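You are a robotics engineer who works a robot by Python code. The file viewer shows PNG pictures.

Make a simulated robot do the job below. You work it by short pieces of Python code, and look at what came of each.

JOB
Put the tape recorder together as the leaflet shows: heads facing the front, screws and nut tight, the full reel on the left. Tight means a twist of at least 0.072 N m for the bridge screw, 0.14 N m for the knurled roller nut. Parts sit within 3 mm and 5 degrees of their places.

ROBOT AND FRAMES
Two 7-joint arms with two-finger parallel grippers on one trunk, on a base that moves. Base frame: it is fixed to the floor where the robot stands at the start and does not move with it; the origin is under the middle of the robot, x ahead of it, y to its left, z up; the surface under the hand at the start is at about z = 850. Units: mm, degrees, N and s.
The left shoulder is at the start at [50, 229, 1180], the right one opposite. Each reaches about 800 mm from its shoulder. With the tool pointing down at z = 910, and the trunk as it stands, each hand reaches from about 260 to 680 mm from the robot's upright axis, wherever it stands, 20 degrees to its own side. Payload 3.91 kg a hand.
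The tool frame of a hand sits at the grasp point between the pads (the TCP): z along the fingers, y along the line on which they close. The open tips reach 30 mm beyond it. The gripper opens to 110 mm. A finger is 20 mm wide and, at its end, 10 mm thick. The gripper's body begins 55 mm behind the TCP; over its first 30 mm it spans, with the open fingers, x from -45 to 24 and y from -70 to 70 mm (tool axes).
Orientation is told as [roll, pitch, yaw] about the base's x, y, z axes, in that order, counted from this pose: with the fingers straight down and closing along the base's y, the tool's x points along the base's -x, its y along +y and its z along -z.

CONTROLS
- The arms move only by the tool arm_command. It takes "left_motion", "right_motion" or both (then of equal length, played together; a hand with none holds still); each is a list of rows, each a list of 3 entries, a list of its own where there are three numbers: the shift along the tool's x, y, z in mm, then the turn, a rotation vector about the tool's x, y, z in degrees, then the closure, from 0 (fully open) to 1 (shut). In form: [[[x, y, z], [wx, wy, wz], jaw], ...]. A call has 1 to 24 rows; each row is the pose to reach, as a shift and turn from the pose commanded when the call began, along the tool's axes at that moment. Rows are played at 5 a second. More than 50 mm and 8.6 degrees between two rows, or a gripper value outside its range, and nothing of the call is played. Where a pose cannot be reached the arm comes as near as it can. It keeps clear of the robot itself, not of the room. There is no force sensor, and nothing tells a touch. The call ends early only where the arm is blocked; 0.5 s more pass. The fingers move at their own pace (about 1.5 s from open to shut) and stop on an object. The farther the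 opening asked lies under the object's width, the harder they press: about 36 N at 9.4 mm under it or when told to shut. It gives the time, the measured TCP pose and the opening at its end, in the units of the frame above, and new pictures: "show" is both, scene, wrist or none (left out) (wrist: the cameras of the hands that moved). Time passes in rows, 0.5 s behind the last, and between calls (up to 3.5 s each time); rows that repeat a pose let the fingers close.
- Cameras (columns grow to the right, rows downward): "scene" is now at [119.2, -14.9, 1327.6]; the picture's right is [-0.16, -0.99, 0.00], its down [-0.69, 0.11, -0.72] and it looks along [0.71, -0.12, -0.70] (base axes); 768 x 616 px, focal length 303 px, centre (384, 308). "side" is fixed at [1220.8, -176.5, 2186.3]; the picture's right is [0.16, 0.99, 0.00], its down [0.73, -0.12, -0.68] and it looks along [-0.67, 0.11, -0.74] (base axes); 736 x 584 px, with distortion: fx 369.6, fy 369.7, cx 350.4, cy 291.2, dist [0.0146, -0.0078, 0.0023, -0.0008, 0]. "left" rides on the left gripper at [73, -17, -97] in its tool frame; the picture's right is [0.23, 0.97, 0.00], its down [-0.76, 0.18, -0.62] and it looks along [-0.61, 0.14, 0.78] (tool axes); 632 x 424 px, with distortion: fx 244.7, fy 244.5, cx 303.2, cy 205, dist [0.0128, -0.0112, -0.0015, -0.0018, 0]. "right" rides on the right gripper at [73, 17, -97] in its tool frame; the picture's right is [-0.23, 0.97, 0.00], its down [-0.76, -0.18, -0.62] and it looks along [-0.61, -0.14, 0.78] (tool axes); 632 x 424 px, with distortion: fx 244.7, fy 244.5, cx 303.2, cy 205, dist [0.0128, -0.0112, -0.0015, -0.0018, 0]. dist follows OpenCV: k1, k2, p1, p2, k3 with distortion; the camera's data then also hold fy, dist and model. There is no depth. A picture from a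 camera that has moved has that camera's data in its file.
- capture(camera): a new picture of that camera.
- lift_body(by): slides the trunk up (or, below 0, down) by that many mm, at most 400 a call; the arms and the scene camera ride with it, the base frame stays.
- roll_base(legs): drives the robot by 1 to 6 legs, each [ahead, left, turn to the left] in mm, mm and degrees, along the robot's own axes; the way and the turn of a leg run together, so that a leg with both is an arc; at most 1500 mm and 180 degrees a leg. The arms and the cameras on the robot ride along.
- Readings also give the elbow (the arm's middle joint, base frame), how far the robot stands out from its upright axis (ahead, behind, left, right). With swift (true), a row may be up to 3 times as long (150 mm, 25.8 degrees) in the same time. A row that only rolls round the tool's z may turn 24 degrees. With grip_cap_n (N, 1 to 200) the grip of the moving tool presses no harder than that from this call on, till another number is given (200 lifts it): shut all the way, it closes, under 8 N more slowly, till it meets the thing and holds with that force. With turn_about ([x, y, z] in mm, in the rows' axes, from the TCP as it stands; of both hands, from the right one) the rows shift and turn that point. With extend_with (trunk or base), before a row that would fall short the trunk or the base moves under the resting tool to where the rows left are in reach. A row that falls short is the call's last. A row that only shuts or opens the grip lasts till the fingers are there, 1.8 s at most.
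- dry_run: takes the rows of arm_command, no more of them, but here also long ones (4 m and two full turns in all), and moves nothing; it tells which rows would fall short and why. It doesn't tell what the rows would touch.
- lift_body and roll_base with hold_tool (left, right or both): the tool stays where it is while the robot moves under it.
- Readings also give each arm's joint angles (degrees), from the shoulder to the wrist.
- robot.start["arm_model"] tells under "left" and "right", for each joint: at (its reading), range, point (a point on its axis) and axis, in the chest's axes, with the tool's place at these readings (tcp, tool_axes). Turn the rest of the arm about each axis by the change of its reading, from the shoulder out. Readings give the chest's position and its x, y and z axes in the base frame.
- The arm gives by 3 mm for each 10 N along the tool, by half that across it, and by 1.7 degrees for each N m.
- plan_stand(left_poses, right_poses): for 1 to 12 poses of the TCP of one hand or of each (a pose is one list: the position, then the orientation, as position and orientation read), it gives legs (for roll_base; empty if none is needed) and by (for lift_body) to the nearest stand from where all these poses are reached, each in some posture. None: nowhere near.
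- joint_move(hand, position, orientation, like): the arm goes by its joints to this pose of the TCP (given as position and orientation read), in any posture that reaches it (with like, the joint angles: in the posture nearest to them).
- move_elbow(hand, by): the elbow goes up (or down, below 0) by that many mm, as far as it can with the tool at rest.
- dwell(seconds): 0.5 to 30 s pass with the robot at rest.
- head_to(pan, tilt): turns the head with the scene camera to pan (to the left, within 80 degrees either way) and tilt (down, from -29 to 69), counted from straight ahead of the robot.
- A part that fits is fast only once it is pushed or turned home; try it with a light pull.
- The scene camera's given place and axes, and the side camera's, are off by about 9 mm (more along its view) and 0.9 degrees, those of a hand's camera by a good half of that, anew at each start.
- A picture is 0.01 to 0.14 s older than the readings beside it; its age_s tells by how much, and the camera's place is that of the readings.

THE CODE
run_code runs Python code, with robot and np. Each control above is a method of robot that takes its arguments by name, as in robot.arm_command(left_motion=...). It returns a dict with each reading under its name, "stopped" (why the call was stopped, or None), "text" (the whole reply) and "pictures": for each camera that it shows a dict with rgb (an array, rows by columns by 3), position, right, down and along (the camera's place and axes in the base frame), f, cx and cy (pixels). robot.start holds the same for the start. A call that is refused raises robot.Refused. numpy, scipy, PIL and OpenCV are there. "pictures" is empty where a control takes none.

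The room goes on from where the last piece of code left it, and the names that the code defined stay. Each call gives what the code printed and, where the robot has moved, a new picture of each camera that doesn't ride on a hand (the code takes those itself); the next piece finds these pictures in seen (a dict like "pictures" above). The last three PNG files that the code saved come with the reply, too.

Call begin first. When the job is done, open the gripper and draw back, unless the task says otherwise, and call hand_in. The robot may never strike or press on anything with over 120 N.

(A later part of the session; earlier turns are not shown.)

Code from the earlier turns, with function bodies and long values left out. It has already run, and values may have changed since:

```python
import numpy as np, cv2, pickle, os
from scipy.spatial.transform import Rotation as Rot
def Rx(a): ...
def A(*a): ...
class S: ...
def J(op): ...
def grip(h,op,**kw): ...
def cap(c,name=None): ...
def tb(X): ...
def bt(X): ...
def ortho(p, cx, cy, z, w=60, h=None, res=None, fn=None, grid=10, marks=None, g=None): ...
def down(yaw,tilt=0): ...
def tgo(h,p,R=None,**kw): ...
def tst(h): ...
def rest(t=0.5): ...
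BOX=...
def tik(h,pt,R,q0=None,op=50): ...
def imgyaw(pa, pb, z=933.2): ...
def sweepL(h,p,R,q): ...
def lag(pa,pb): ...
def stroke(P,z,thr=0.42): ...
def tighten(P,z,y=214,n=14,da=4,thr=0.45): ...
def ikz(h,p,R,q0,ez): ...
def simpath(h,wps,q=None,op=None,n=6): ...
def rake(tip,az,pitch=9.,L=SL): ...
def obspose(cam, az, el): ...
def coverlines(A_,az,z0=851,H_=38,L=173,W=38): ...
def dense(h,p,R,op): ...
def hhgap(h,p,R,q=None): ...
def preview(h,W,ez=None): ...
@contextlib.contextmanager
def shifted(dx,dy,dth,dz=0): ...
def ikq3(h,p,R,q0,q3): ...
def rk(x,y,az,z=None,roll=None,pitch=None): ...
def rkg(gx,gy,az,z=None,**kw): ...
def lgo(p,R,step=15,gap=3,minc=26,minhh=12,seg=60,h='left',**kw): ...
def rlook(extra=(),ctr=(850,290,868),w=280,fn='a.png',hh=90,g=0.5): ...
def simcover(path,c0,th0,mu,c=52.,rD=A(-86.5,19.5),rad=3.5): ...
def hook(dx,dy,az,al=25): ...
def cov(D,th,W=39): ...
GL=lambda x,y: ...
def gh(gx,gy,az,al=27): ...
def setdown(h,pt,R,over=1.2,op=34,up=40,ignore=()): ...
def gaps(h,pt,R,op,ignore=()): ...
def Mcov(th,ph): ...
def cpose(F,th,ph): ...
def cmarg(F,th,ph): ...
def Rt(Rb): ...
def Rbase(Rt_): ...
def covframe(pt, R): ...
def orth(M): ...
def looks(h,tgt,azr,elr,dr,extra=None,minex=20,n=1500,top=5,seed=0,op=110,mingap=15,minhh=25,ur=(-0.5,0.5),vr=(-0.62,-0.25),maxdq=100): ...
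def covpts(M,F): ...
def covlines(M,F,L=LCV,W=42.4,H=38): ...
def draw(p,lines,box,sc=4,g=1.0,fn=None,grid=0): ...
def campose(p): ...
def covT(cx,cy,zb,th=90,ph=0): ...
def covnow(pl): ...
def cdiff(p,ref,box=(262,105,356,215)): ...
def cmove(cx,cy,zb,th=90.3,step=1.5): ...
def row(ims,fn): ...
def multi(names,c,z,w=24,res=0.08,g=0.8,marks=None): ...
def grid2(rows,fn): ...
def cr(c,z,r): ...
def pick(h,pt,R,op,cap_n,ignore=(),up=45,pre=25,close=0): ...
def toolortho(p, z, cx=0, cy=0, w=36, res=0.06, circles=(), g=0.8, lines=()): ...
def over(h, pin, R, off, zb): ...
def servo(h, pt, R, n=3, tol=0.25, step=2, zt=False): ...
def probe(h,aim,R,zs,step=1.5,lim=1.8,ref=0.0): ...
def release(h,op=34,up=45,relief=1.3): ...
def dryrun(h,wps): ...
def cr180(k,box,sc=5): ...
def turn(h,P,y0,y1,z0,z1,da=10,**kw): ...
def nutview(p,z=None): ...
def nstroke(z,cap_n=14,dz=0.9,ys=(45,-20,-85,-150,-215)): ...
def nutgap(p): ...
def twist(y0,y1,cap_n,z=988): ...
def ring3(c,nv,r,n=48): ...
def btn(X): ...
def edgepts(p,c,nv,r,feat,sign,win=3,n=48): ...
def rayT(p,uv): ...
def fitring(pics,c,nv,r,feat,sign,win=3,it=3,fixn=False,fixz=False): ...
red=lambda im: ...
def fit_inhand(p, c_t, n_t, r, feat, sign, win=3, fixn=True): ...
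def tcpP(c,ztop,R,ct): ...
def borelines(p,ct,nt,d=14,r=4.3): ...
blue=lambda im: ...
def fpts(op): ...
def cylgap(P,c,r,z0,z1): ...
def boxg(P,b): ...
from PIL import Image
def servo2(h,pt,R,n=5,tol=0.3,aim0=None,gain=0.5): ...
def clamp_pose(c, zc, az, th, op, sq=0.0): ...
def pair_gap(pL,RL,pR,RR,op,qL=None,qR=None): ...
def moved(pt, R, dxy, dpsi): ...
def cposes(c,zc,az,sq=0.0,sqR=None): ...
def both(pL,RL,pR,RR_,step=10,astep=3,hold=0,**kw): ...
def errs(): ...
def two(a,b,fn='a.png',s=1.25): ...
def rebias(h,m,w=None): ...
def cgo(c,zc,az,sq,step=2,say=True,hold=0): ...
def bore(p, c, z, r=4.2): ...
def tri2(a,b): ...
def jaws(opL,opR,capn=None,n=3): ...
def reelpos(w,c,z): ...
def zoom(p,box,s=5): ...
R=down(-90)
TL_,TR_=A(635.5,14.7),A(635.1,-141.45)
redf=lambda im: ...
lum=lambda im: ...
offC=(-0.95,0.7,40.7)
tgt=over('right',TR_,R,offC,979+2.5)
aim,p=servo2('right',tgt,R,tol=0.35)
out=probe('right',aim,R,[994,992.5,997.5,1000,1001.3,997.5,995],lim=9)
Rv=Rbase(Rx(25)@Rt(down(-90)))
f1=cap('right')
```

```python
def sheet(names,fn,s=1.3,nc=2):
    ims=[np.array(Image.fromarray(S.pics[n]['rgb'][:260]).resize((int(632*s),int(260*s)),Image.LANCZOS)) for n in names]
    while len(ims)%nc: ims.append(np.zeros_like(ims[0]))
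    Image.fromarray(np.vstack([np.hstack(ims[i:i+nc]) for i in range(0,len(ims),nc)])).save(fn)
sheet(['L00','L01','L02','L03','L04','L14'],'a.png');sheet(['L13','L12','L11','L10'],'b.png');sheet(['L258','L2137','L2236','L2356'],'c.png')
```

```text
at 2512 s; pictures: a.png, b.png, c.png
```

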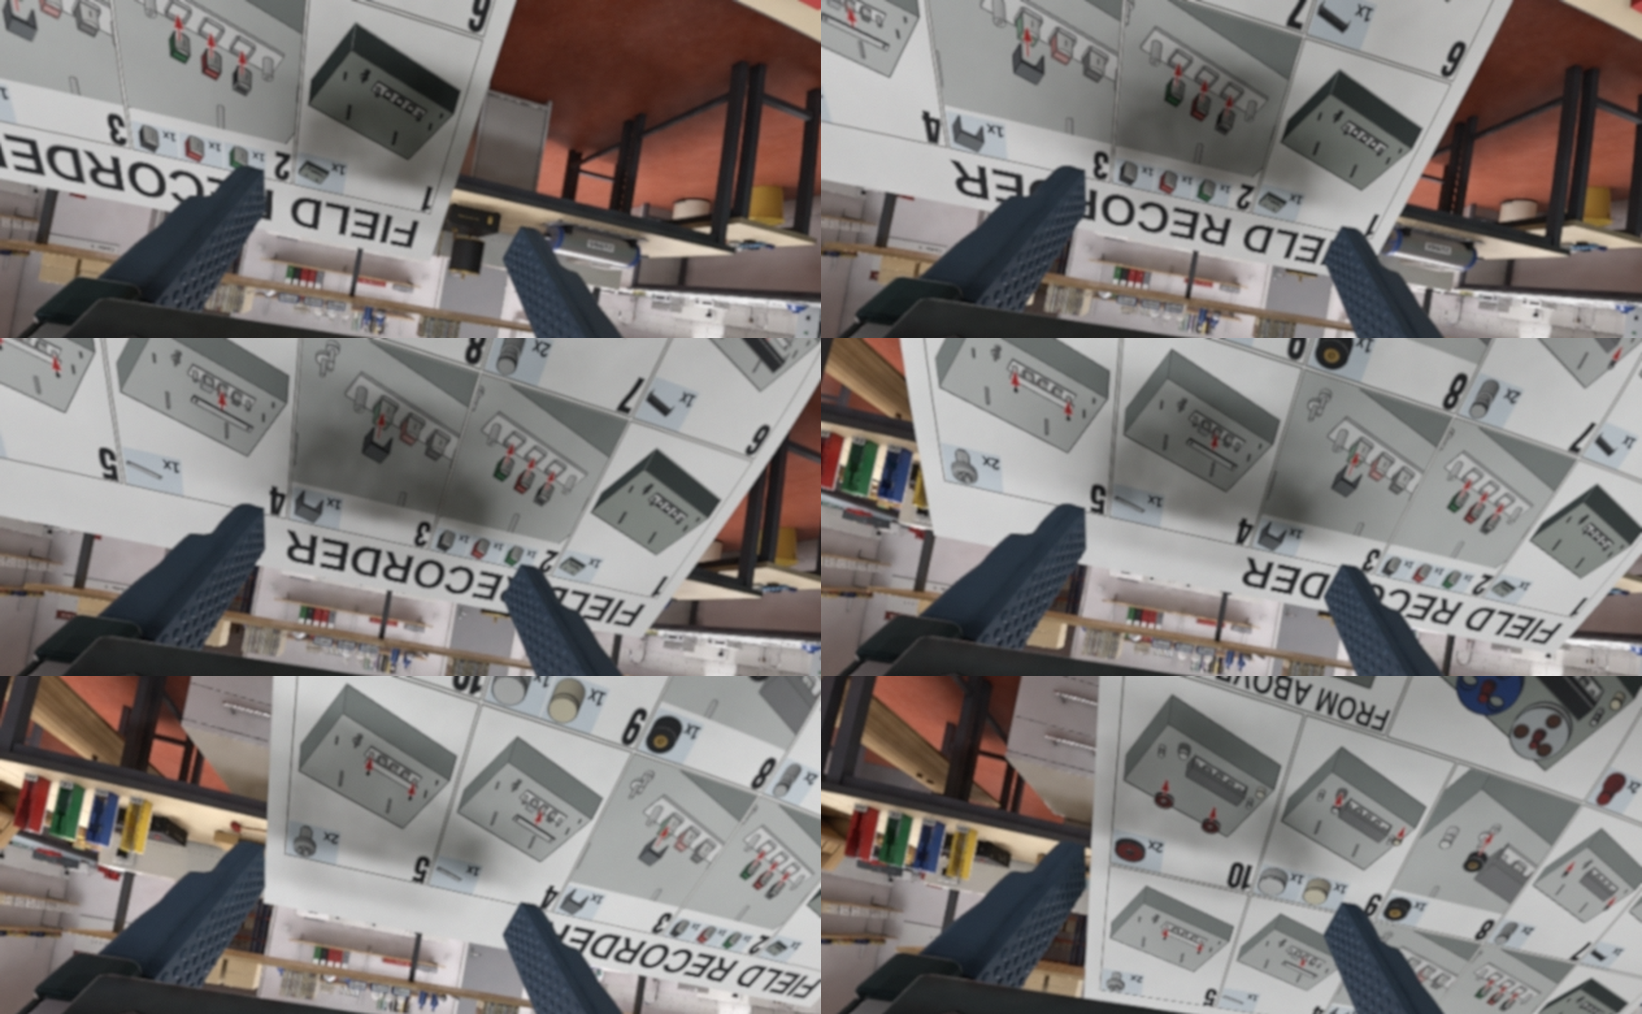

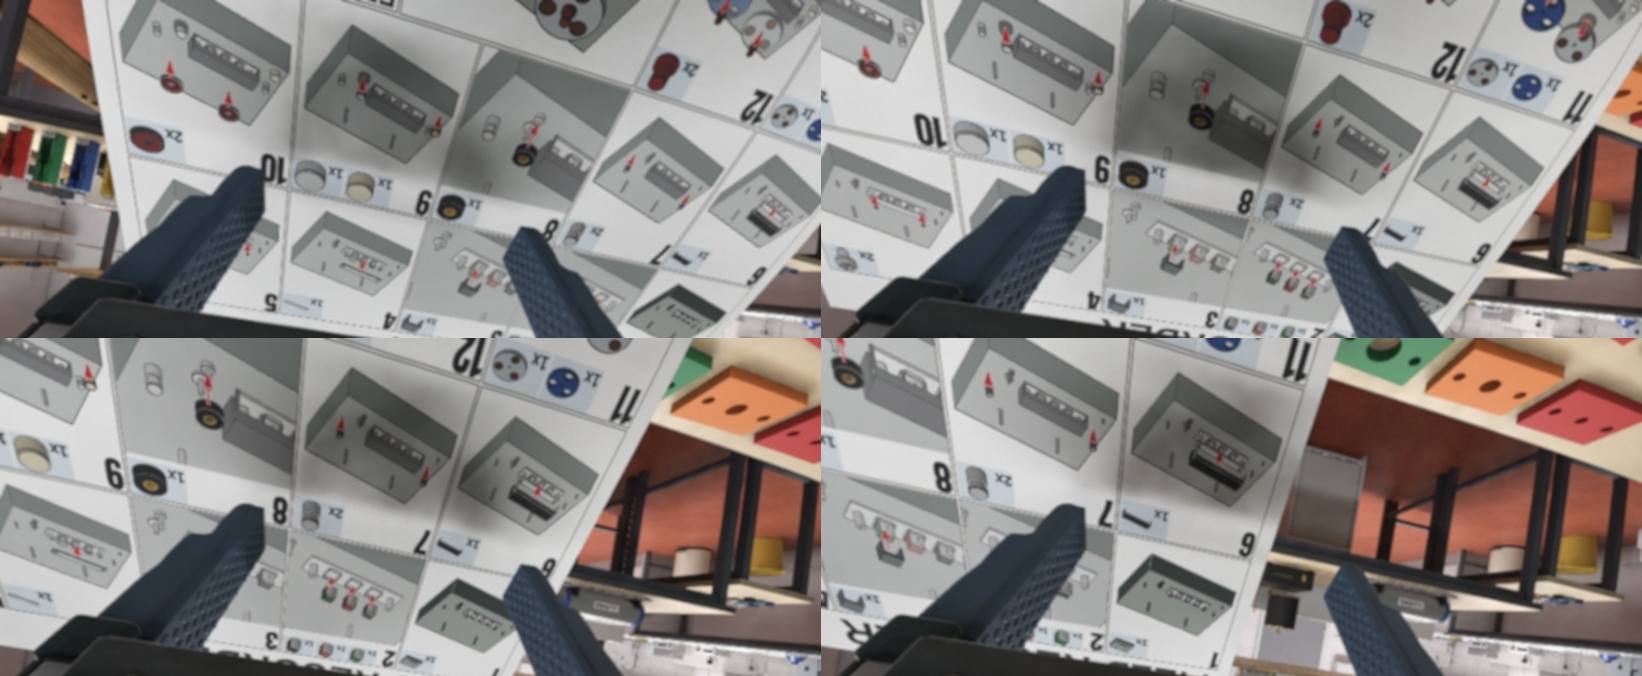

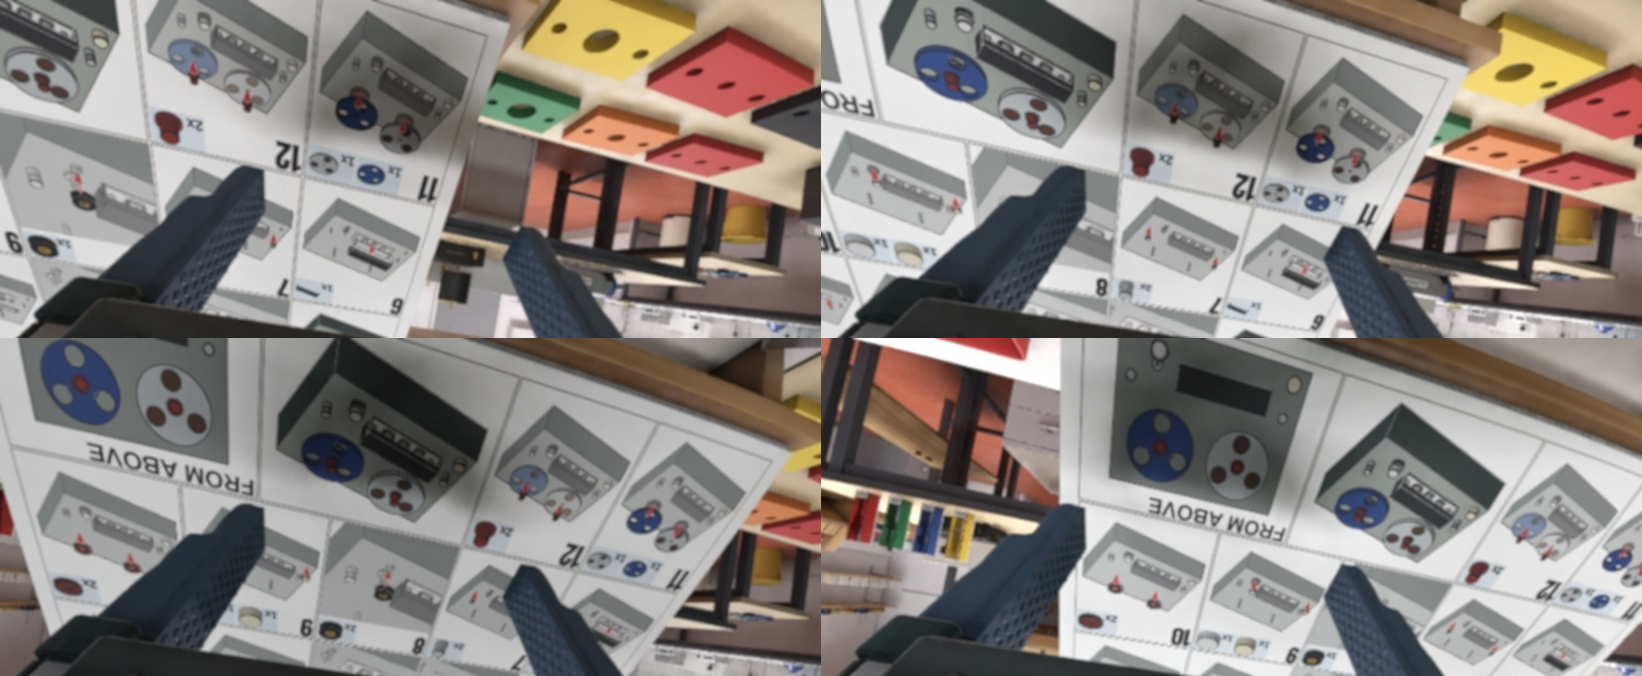

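```python
lgo(bt(A(540,-150,1060)),down(-90),step=20,h='right',jaw=J(34))
for h,pt,yaw,op,ig in(('left',(477.8,80.3,969),90,38,('speed',)),('left',(533,77.5,973),90,30,('pinGL',)),('left',(533,77.5,973),120,30,('pinGL',)),('right',(532.6,-207.8,973),-90,30,('pinGR',)),('right',(532.6,-207.8,973),-130,30,('pinGR',)),('right',(516.3,-55,986),-90,58,('bridge',))):
    t=tik(h,A(*pt),down(yaw));print(h,pt,yaw,t[0],t[1],t[3],gaps(h,A(*pt),down(yaw),op,ignore=ig))
lgo(bt(A(477.8,80.3,1060)),down(90),step=20,h='left',jaw=J(38))
lgo(bt(A(477.8,80.3,1005)),down(90),step=10,h='left');rest();errs();a=cap('left')
row([ortho(a,477.8,80.3,950,w=44,res=0.08,grid=5,g=0.8,marks=None),ortho(a,533,77.5,956,w=44,res=0.08,grid=5,g=0.8,marks=None)],'b.png')
```

```text
left (477.8, 80.3, 969) 90 [  78.   31. -100.  113. -106.   80.  -18.] 0.01 {} {'deck': 5.7, 'pinGL': 10.4}
left (533, 77.5, 973) 90 [  81.   26. -100.  101. -101.   78.  -25.] 0.01 {} {'deck': 9.7, 'bridge': 24.0, 'speed': 15.6, 'reelL': 7.8}
left (533, 77.5, 973) 120 [  79.   26.  -98.  101. -102.   79.    4.] 0.01 {} {'deck': 9.7, 'bridge': 8.9, 'speed': 15.2, 'reelL': 9.3}
right (532.6, -207.8, 973) -90 [  79.   56. -101.  122. -107.   76.   -9.] 0.0 {} {'deck': 9.7, 'capst': 24.8, 'roller': 17.3, 'reelR': 7.4}
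right (532.6, -207.8, 973) -130 [  76.   57.  -98.  122. -107.   78.   31.] 0.01 {} {'deck': 9.7, 'capst': 10.4, 'roller': 9.1, 'reelR': 16.3}
right (516.3, -55, 986) -90 [  79.   27.  -98.  111. -104.   81.    8.] 0.0 {} {'deck': 22.7, 'reelL': 15.7, 'reelR': 19.6}
eL [ 1.  -0.6  0.8] [ 0.1  0.2 -0. ] eR [-0.7 -1.6  0.2] [0.2 0.2 0.1] op 38.2 34.0
at 2521 s; pictures: scene, side, b.png
```

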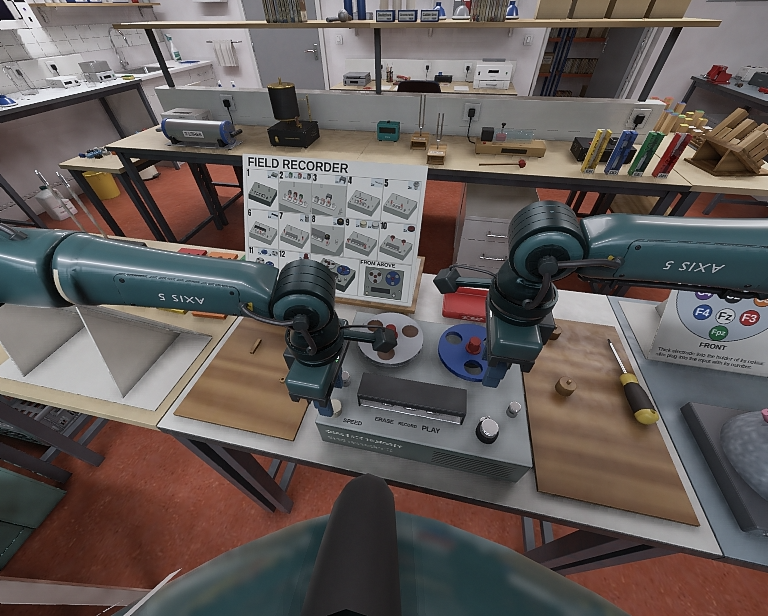

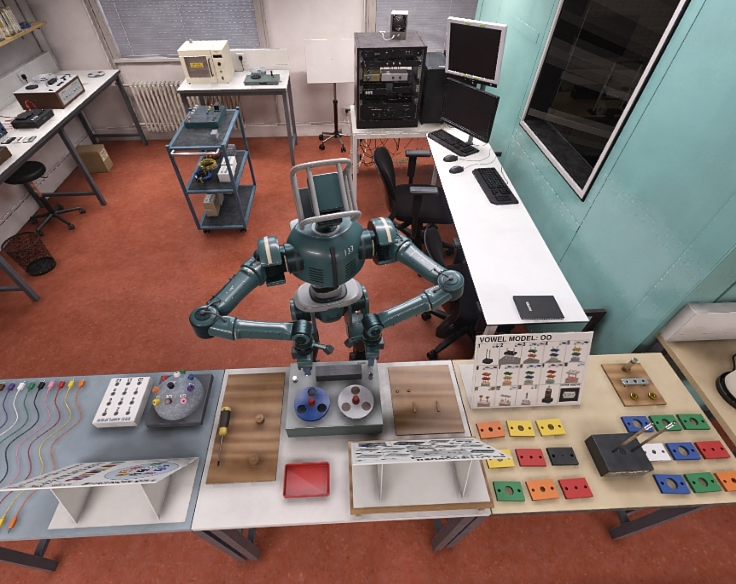

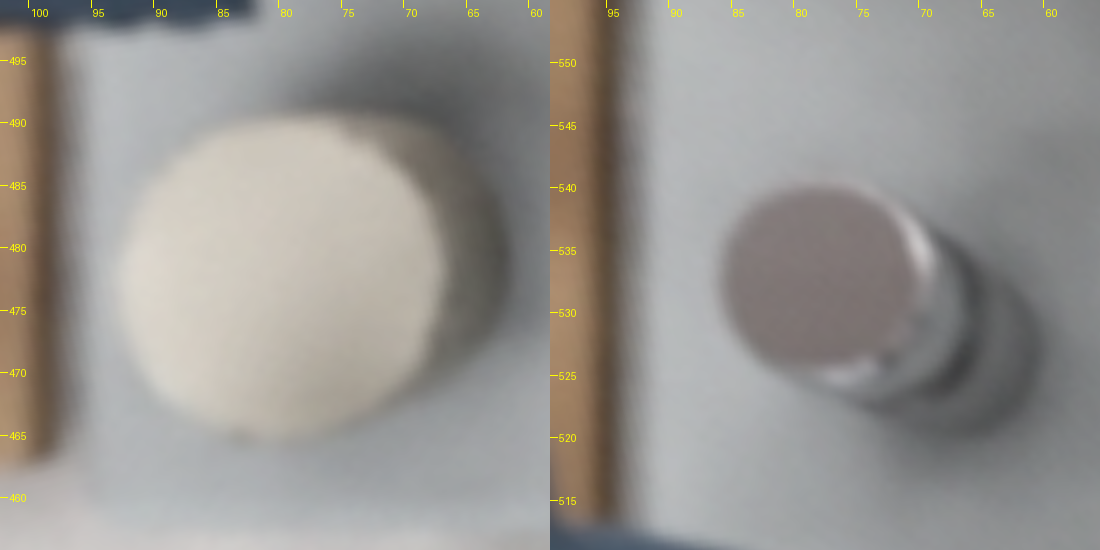

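```python
def tryfast(h,pt,R,op,capn=14,push=4.5,pull=1.7,first=True):
    pt=A(*pt);tgo(h,pt+A(0,0,25),R,step=8,quiet=True,gap=None,jaw=J(op));rest()
    tgo(h,pt+A(0,0,8),R,step=5,quiet=True,gap=None);rest();e=tb(S.p[h])-tb(S.cp[h])
    aim,p=servo2(h,pt,R,n=3,tol=0.6,aim0=pt-e*A(0.7,0.7,0))
    grip(h,0,grip_cap_n=capn,quiet=True);rest();m0=tb(S.p[h]);b=m0[2]-aim[2];print('gripped',S.op[h],np.round(m0,2),'bias',round(b,2))
    seq=([pull] if first else [])+[-push/2,-push,0,pull,0,-2,0]
    for d in seq:
        tgo(h,aim+A(0,0,d),R,step=1.5,quiet=True,gap=None);rest();m=tb(S.p[h]);print('  asked',d,'moved',np.round(m-m0,2))
    grip(h,op,quiet=True);rest();tgo(h,aim+A(0,0,45),R,step=8,quiet=True,gap=None);rest()
tryfast('left',(477.7,80.0,970),down(90),38)
```

```text
e [ 0.18 -1.63 -1.38]
  e [ 0.14 -1.58 -1.31]
  e [-0.01 -0.5  -1.29]
gripped 25.4 [478.27  79.95 968.8 ] bias -1.2
  asked 1.7 moved [0. 0. 0.]
  asked -2.25 moved [0. 0. 0.]
  asked -4.5 moved [ 0.   0.  -0.1]
  asked 0 moved [ 0.   0.  -0.1]
  asked 1.7 moved [ 0.   0.  -0.1]
  asked 0 moved [ 0.   0.  -0.1]
  asked -2 moved [ 0.   0.  -0.1]
  asked 0 moved [ 0.   0.  -0.1]
at 2541 s; pictures: scene, side
```

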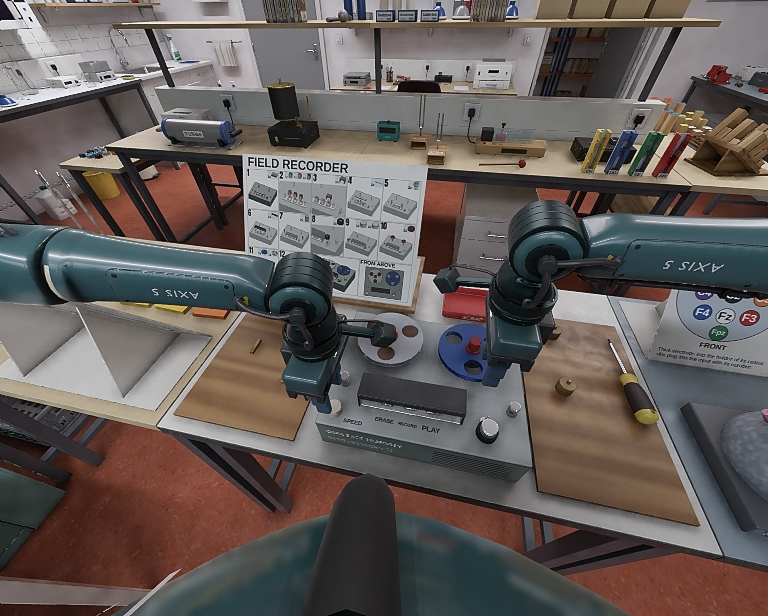

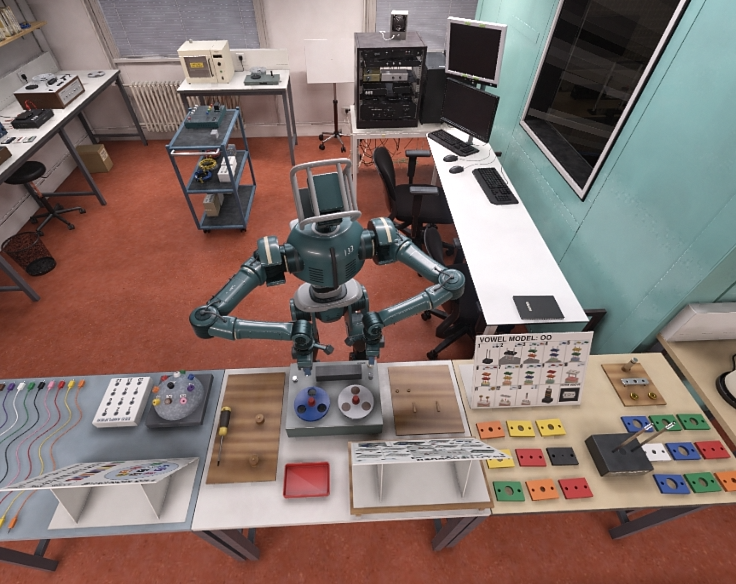

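```python
lgo(bt(A(532.6,-207.8,1040)),down(-105),step=15,h='right',jaw=J(30))
lgo(bt(A(532.9,78,1015)),down(100),step=12,h='left',jaw=J(28))
tryfast('left',(532.9,78,974),down(100),28,pull=1.4)
lgo(bt(A(533,100,1080)),down(90),step=15,h='left')
lgo(bt(A(520,270,1100)),down(40),step=20,h='left',jaw=J(108))
lgo(bt(A(532.6,-207.8,1005)),down(-105),step=10,h='right');rest();errs();a=cap('right')
row([ortho(a,532.6,-207.8,956,w=44,res=0.08,grid=5,g=0.8,marks=None),ortho(a,485.9,-164.5,966,w=44,res=0.08,grid=5,g=0.8,marks=None)],'b.png')
```

```text
e [-0.1  -0.75 -0.95]
  e [-0.    0.38 -0.44]
gripped 16.4 [533.53  78.92 973.5 ] bias -0.5
  asked 1.4 moved [0. 0. 0.]
  asked -2.25 moved [ 0.02 -0.2   0.  ]
  asked -4.5 moved [ 0.01 -0.1   0.  ]
  asked 0 moved [ 0.01 -0.1   0.  ]
  asked 1.4 moved [ 0.01 -0.1   0.  ]
  asked 0 moved [ 0.01 -0.1   0.  ]
  asked -2 moved [ 0.01 -0.1   0.  ]
  asked 0 moved [ 0.01 -0.1   0.  ]
eL [-0.1 -0.4 -0.8] [ 0.1 -0.2 -0.1] eR [-1.1 -1.5 -0.4] [ 0.3 -0.1  0.4] op 107.8 30.1
at 2572 s; pictures: scene, side, b.png
```

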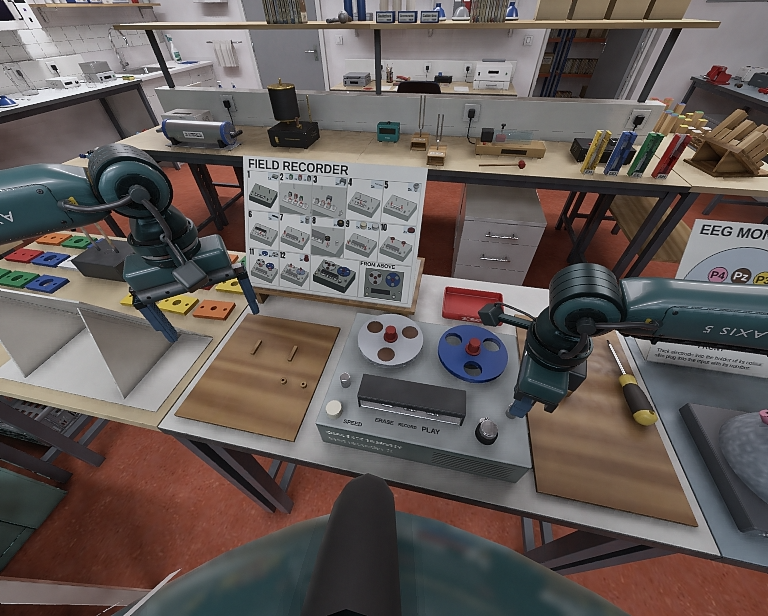

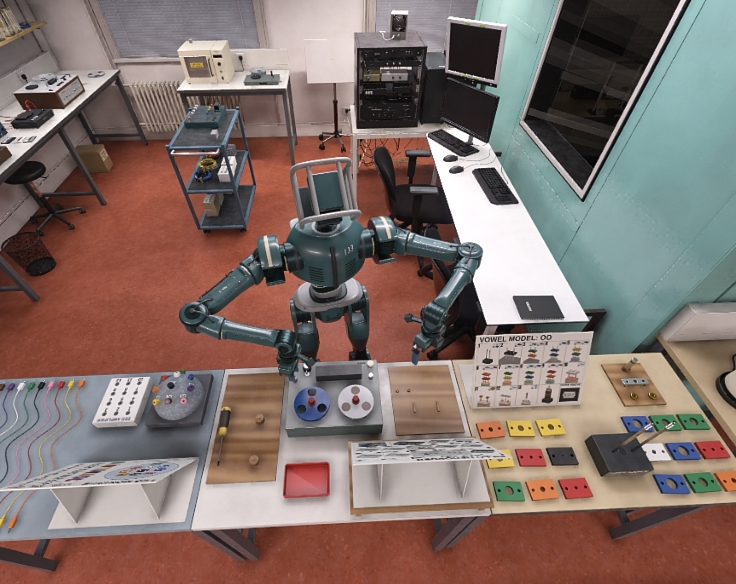

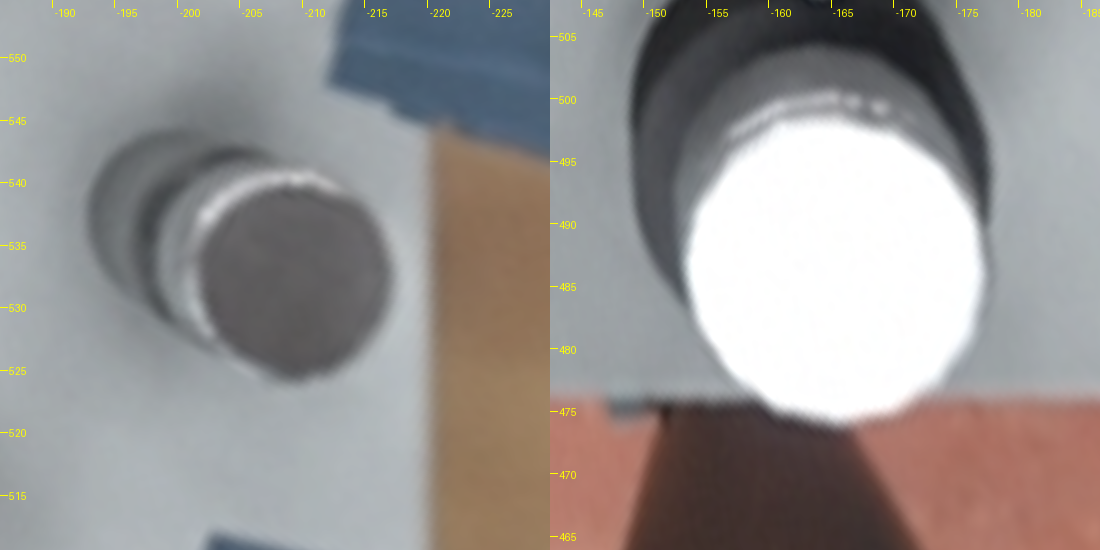

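```python
tryfast('right',(532.4,-208.6,974),down(-105),28,pull=1.4)
lgo(bt(A(530,-200,1040)),down(-100),step=12,h='right')
lgo(bt(A(516.3,-55,1035)),down(-90),step=15,h='right',jaw=J(58));rest();a=cap('right')
ortho(a,516.3,-42.5,971,w=200,res=0.2,grid=10,g=0.8,marks=None).save('b.png')
```

```text
e [-0.21  0.03  0.12]
gripped 16.4 [ 531.36 -208.28  973.8 ] bias -0.2
  asked 1.4 moved [ 0.01 -0.1   0.  ]
  asked -2.25 moved [0. 0. 0.]
  asked -4.5 moved [-0.01  0.1  -0.4 ]
  asked 0 moved [ 0.1   0.01 -0.4 ]
  asked 1.4 moved [ 0.1   0.01 -0.4 ]
  asked 0 moved [ 0.1   0.01 -0.3 ]
  asked -2 moved [ 0.09  0.11 -0.4 ]
  asked 0 moved [ 0.1   0.01 -0.4 ]
at 2595 s; pictures: scene, side, b.png
```

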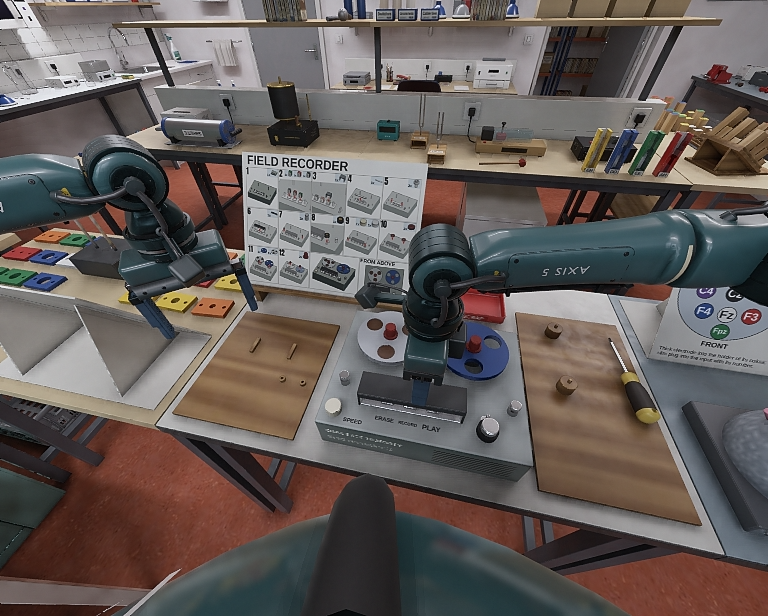

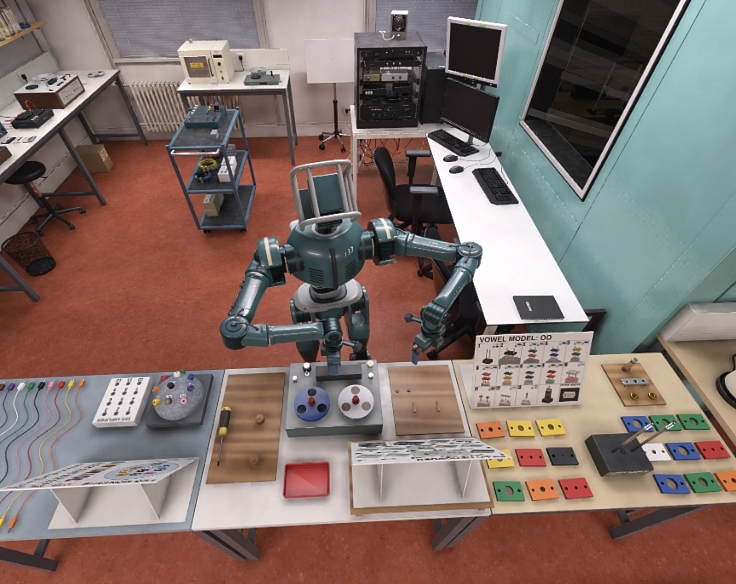

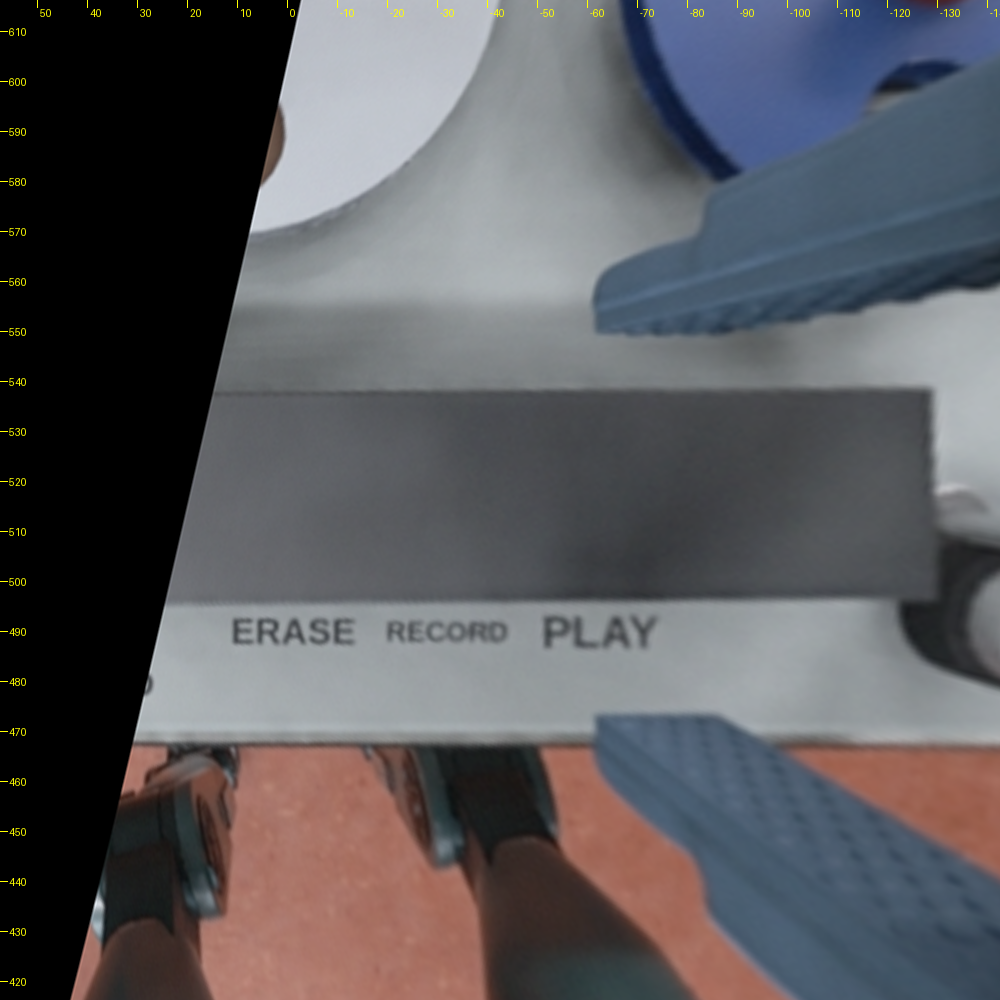

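```python
tryfast('right',(516.9,-48,990),down(-89.7),56,capn=12,pull=1.4)
a=cap('right');ortho(a,516.3,-42.5,971,w=200,res=0.2,grid=10,g=0.8,marks=None).save('b.png')
```

```text
e [-0.51 -0.65  0.17]
  e [-0.21 -0.6   0.42]
  e [-0.21 -0.6   0.43]
  e [-0.21  0.46 -0.12]
gripped 42.4 [516.55 -47.68 990.3 ] bias 0.3
  asked 1.4 moved [1.17 0.35 0.8 ]
  asked -2.25 moved [-0.14 -0.52  0.7 ]
  asked -4.5 moved [-0.14 -0.52  0.7 ]
  asked 0 moved [-0.14 -0.52  0.7 ]
  asked 1.4 moved [-0.04 -0.51  0.7 ]
  asked 0 moved [-0.04 -0.51  0.7 ]
  asked -2 moved [-0.14 -0.52  0.6 ]
  asked 0 moved [-0.04 -0.51  0.7 ]
at 2617 s; pictures: scene, side, b.png
```

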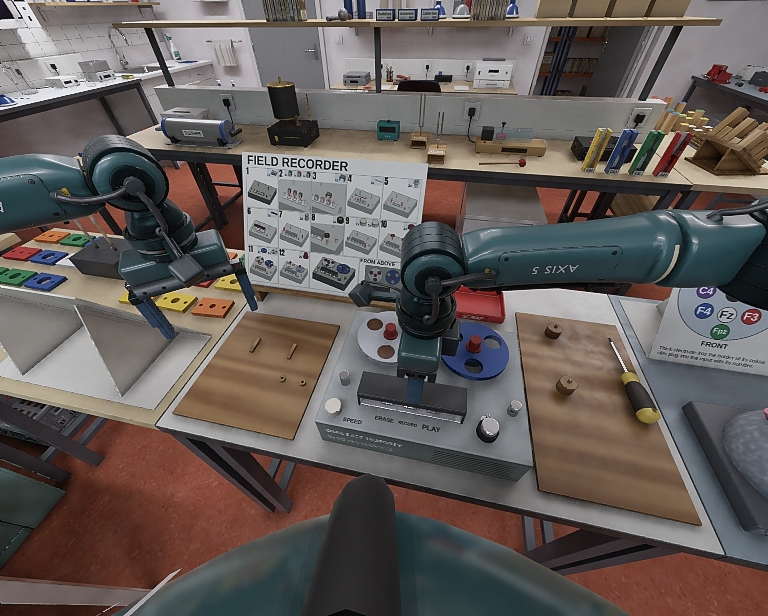

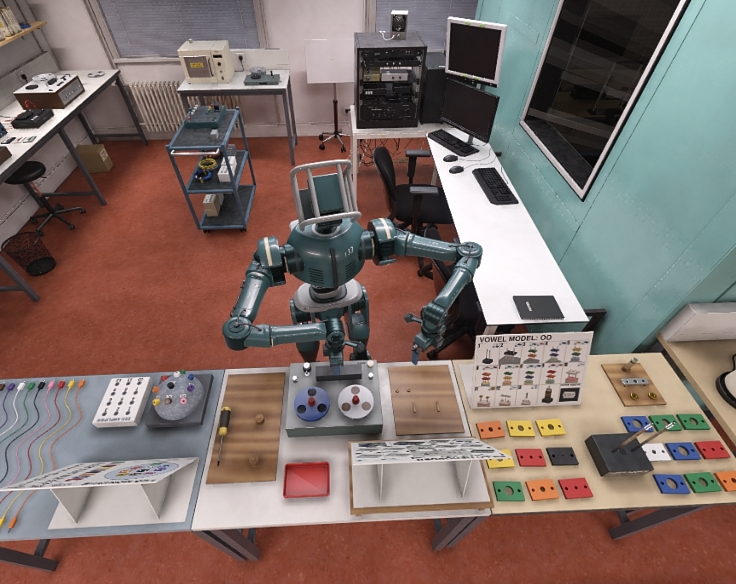

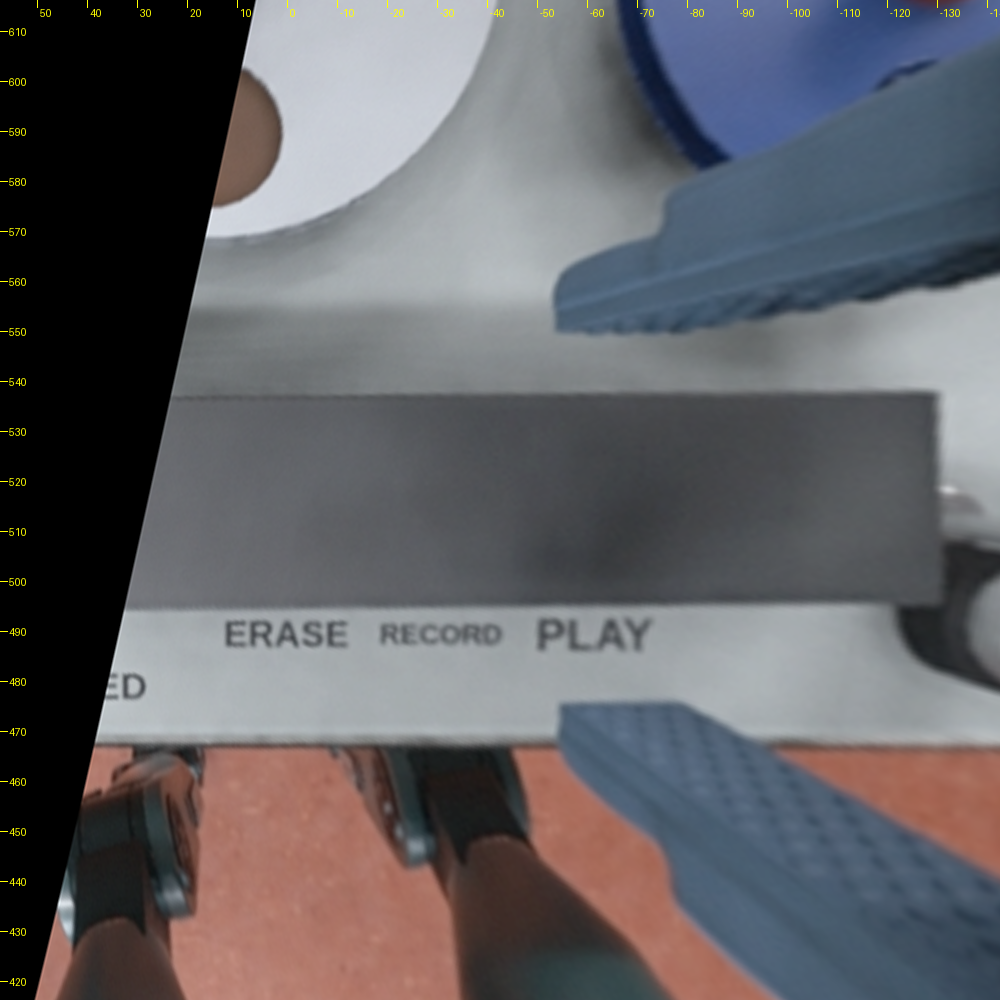

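```python
R=down(-89.7);pt=A(516.3,-43,990)
tgo('right',pt+A(0,0,10),R,step=6,quiet=True,gap=None);rest();e=tb(S.p['right'])-tb(S.cp['right'])
aim,p=servo2('right',pt,R,n=3,tol=0.6,aim0=pt-e*A(0.7,0.7,0))
grip('right',0,grip_cap_n=14,quiet=True);rest();m0=tb(S.p['right']);print('gripped',S.op['right'],np.round(m0,2),np.round(aim,2));cv0=cap('right')
def steps(h,aim,R,m0,seq):
    for d in seq:
        tgo(h,A(aim[0],aim[1],m0[2]+d),R,step=1.5,quiet=True,gap=None);rest();m=tb(S.p[h]);print('  asked',d,'moved',np.round(m-m0,2),S.op[h])
        if m[2]-m0[2]>1.3: print('loose');return True
    return False
loose=steps('right',aim,R,m0,[1.0,1.8,2.5,3.0]);cv1=cap('right')
steps('right',aim,R,m0,[0])
```

```text
e [-0.5  -0.04  0.95]
gripped 42.1 [515.64 -43.66 990.2 ] [516.85 -42.74 990.  ]
  asked 1.0 moved [0. 0. 0.] 42.1
  asked 1.8 moved [0. 0. 0.] 42.1
  asked 2.5 moved [0.86 1.22 2.7 ] 42.1
loose
  asked 0 moved [ 0.26 -0.47  0.7 ] 42.1
at 2627 s; pictures: scene, side
```

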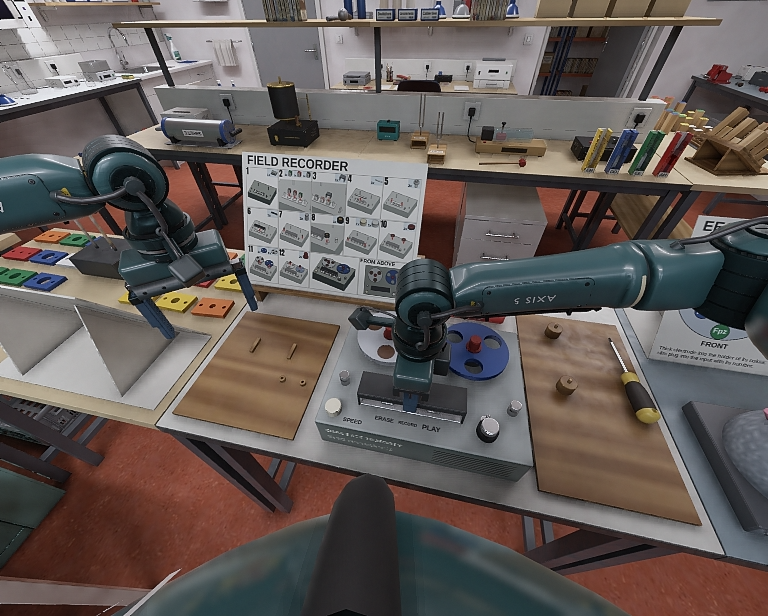

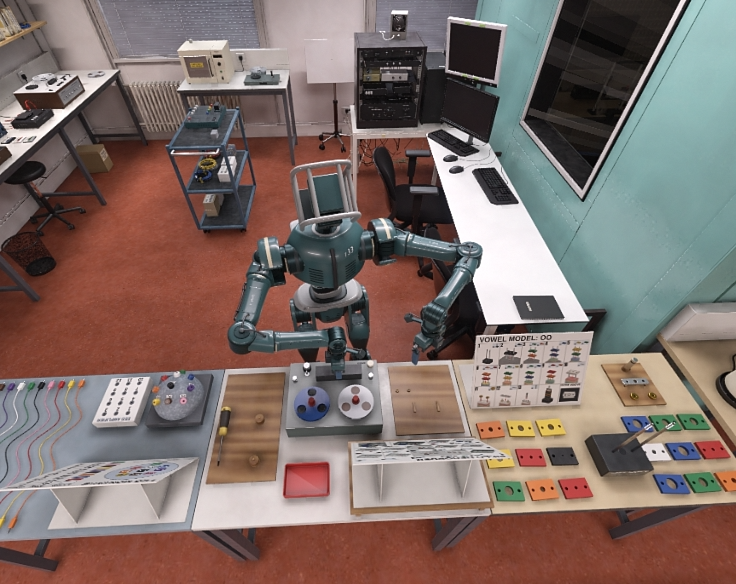

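```python
aim2=aim+A(-0.3,0.5,0)
steps('right',aim2,R,m0,[-1.5,-3,-4.5,-6,-7,-3,-1.5])
cv2=cap('right');print(np.round(Rot.from_matrix(Rt(S.R['right'])@Rt(S.cR['right']).T).as_rotvec(degrees=True),2))
row([ortho(p_,516.3,-42.5,933.3,w=220,res=0.4,grid=20,g=0.8,marks=None) for p_ in(cv0,cv1,cv2)],'b.png')
```

```text
asked -1.5 moved [ 0.25  1.24 -1.2 ] 42.1
  asked -3 moved [ 0.24  1.34 -1.2 ] 42.1
  asked -4.5 moved [ 0.24  1.34 -1.2 ] 42.1
  asked -6 moved [ 0.14  1.33 -1.2 ] 42.1
  asked -7 moved [ 0.14  1.33 -1.3 ] 42.1
  asked -3 moved [ 0.22  1.44 -1.3 ] 42.1
  asked -1.5 moved [ 0.22  1.44 -1.3 ] 42.1
[0.3  0.1  0.15]
Traceback (most recent call last):
  File "code363", line 4, in <module>
    row([ortho(p_,516.3,-42.5,933.3,w=220,res=0.4,grid=20,g=0.8,marks=None) for p_ in(cv0,cv1,cv2)],'b.png')
         ~~~~~^^^^^^^^^^^^^^^^^^^^^^^^^^^^^^^^^^^^^^^^^^^^^^^^^^^^^^^^^^^^^
AttributeError: 'dict' object has no attribute 'projectPoints'
at 2634 s; pictures: scene, side
```

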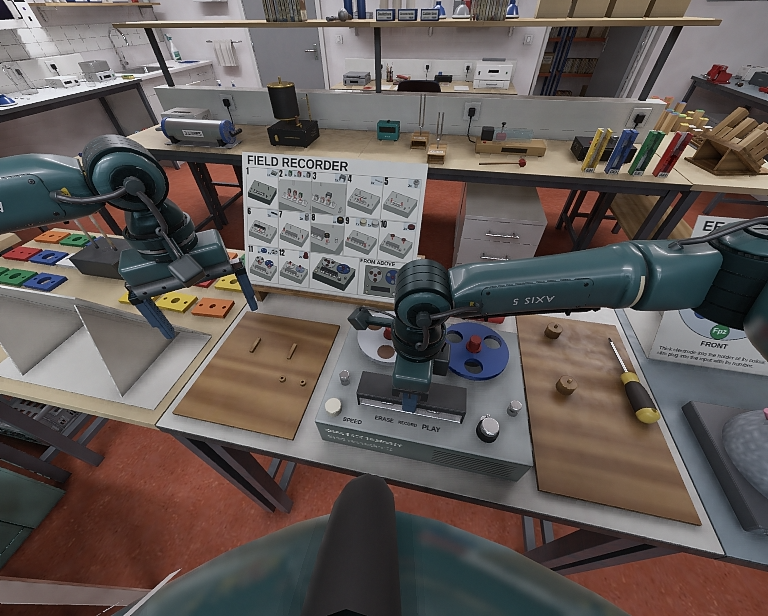

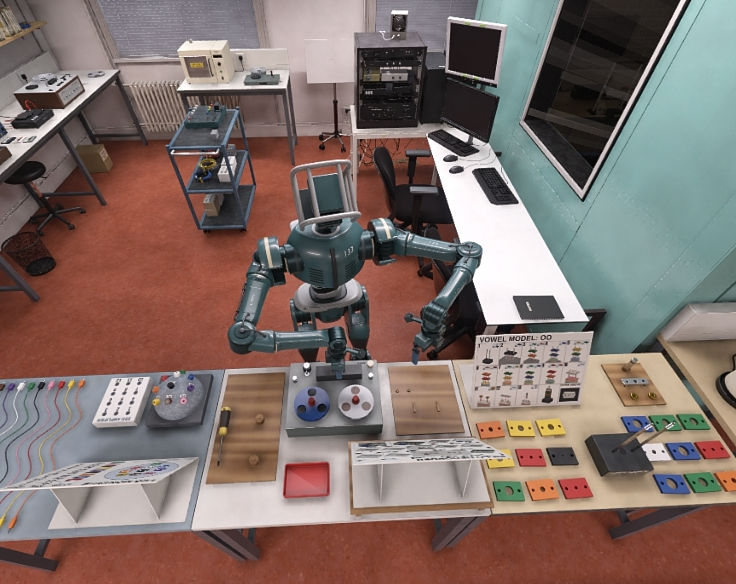

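```python
cvp=cv2
import cv2
m1=tb(S.p['right'])
steps('right',aim2,R,m1,[0.8,1.4,-2,-5,-0.5])
grip('right',56,quiet=True);rest()
tgo('right',A(aim2[0],aim2[1],1040),R,step=8,quiet=True,gap=None);rest();a=cap('right')
ortho(a,516.3,-42.5,971,w=200,res=0.2,grid=10,g=0.8,marks=None).save('b.png')
```

```text
asked 0.8 moved [ 0.01 -0.1   0.1 ] 42.1
  asked 1.4 moved [ 0.01 -0.1   0.1 ] 42.1
  asked -2 moved [-0.09 -0.11  0.  ] 42.1
  asked -5 moved [-0.1  -0.01  0.  ] 42.1
  asked -0.5 moved [-0.1  -0.01  0.  ] 42.1
at 2642 s; pictures: scene, side, b.png
```

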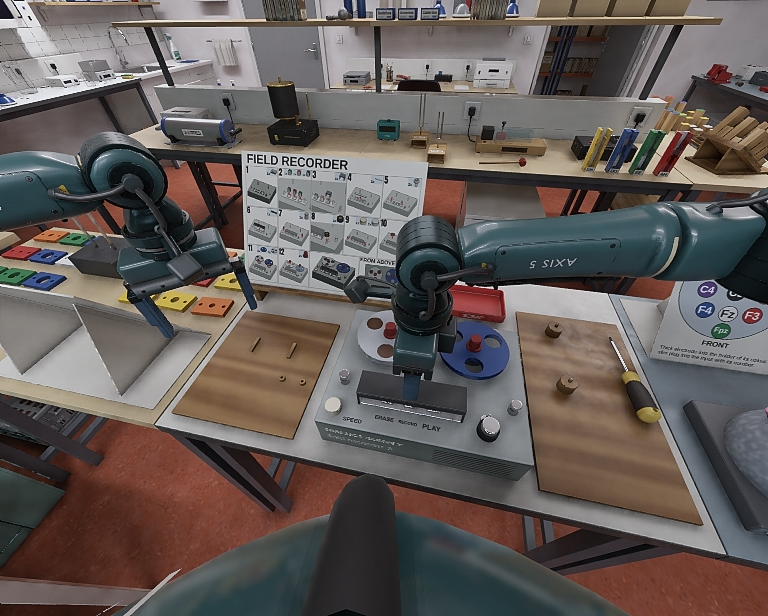

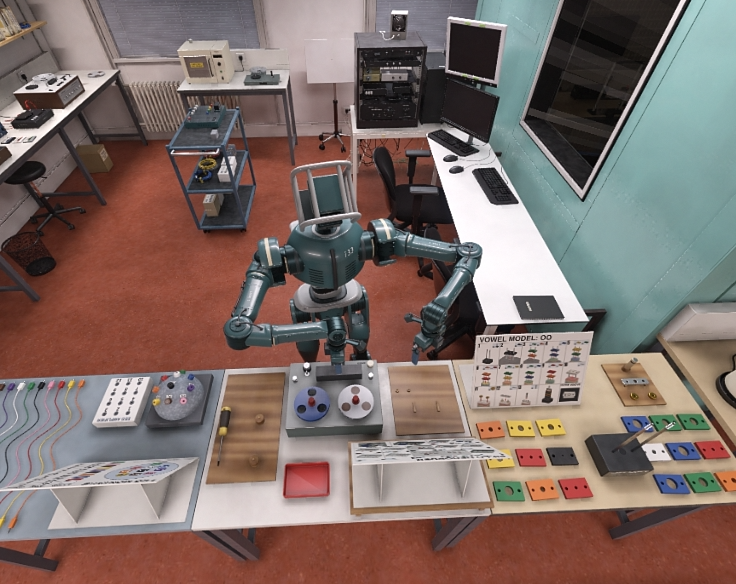

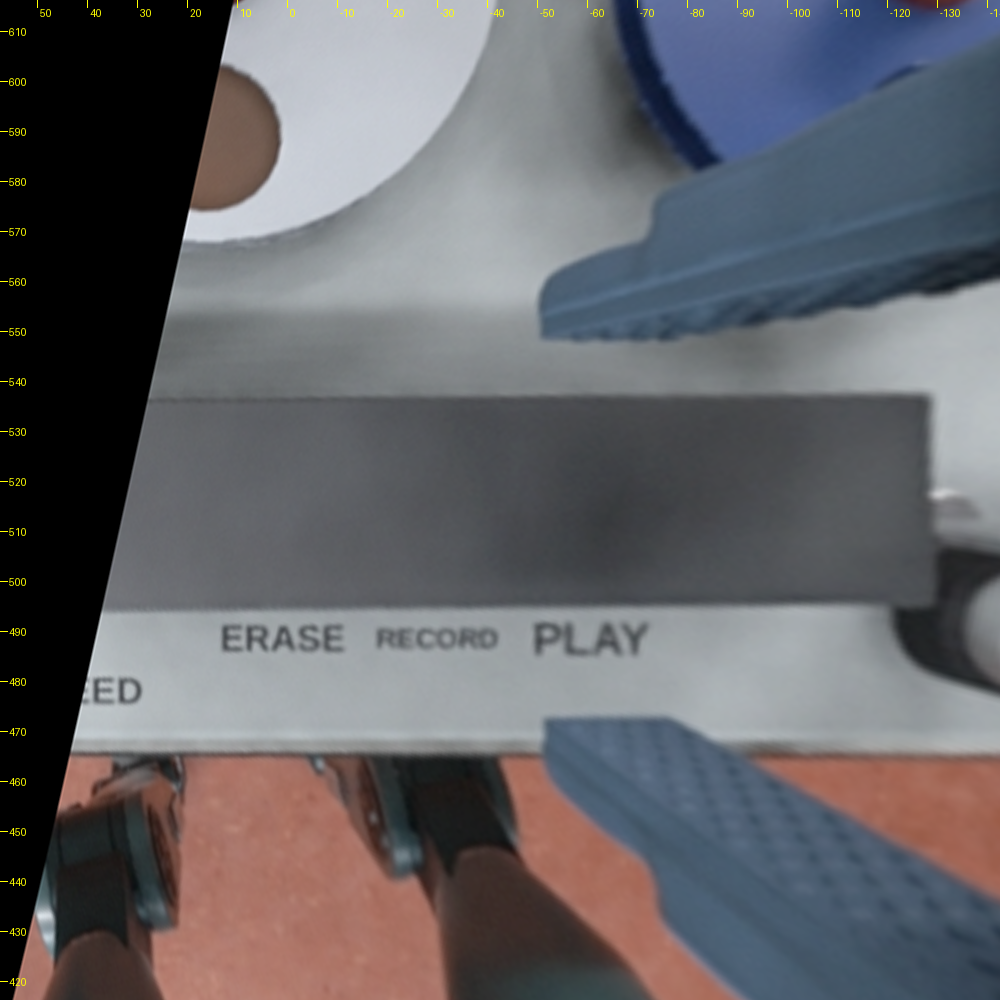

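```python
lgo(bt(A(540,-120,1100)),down(-90),step=15,h='right',jaw=0.0)
lgo(bt(A(520,-400,1110)),down(-90),step=20,h='right',jaw=0.0)
lgo(bt(A(520,300,1110)),down(40),step=15,h='left',jaw=0.0)
rest();tst('left');tst('right')
sd=cap('side');sc=cap('scene')
f=lambda p:np.array(Image.fromarray(p['rgb'][330:530,0:736]).resize((1472,400),Image.LANCZOS))
Image.fromarray(np.vstack([f(S.pics['sd0']),f(sd)])).save('a.png')
Image.fromarray(sc['rgb'][290:500,290:560]).resize((1350,1050),Image.LANCZOS).save('b.png')
```

```text
left table p [ 519.91  298.33 1109.4 ] aim [ 520.  300. 1110.] yaw 39.8 rp [ 0.1 -0.3] op 107.8 q [ 101   58  -99  104  -84   89 -107] elb [ 260.  444. 1299.]
right table p [ 519.12 -399.19 1110.3 ] aim [ 520. -400. 1110.] yaw -90.0 rp [0.1 0.1] op 109.8 q [ 95  96 -89 128 -86  96 -46] elb [ 294. -596. 1269.]
at 2652 s; pictures: scene, side, a.png, b.png
```

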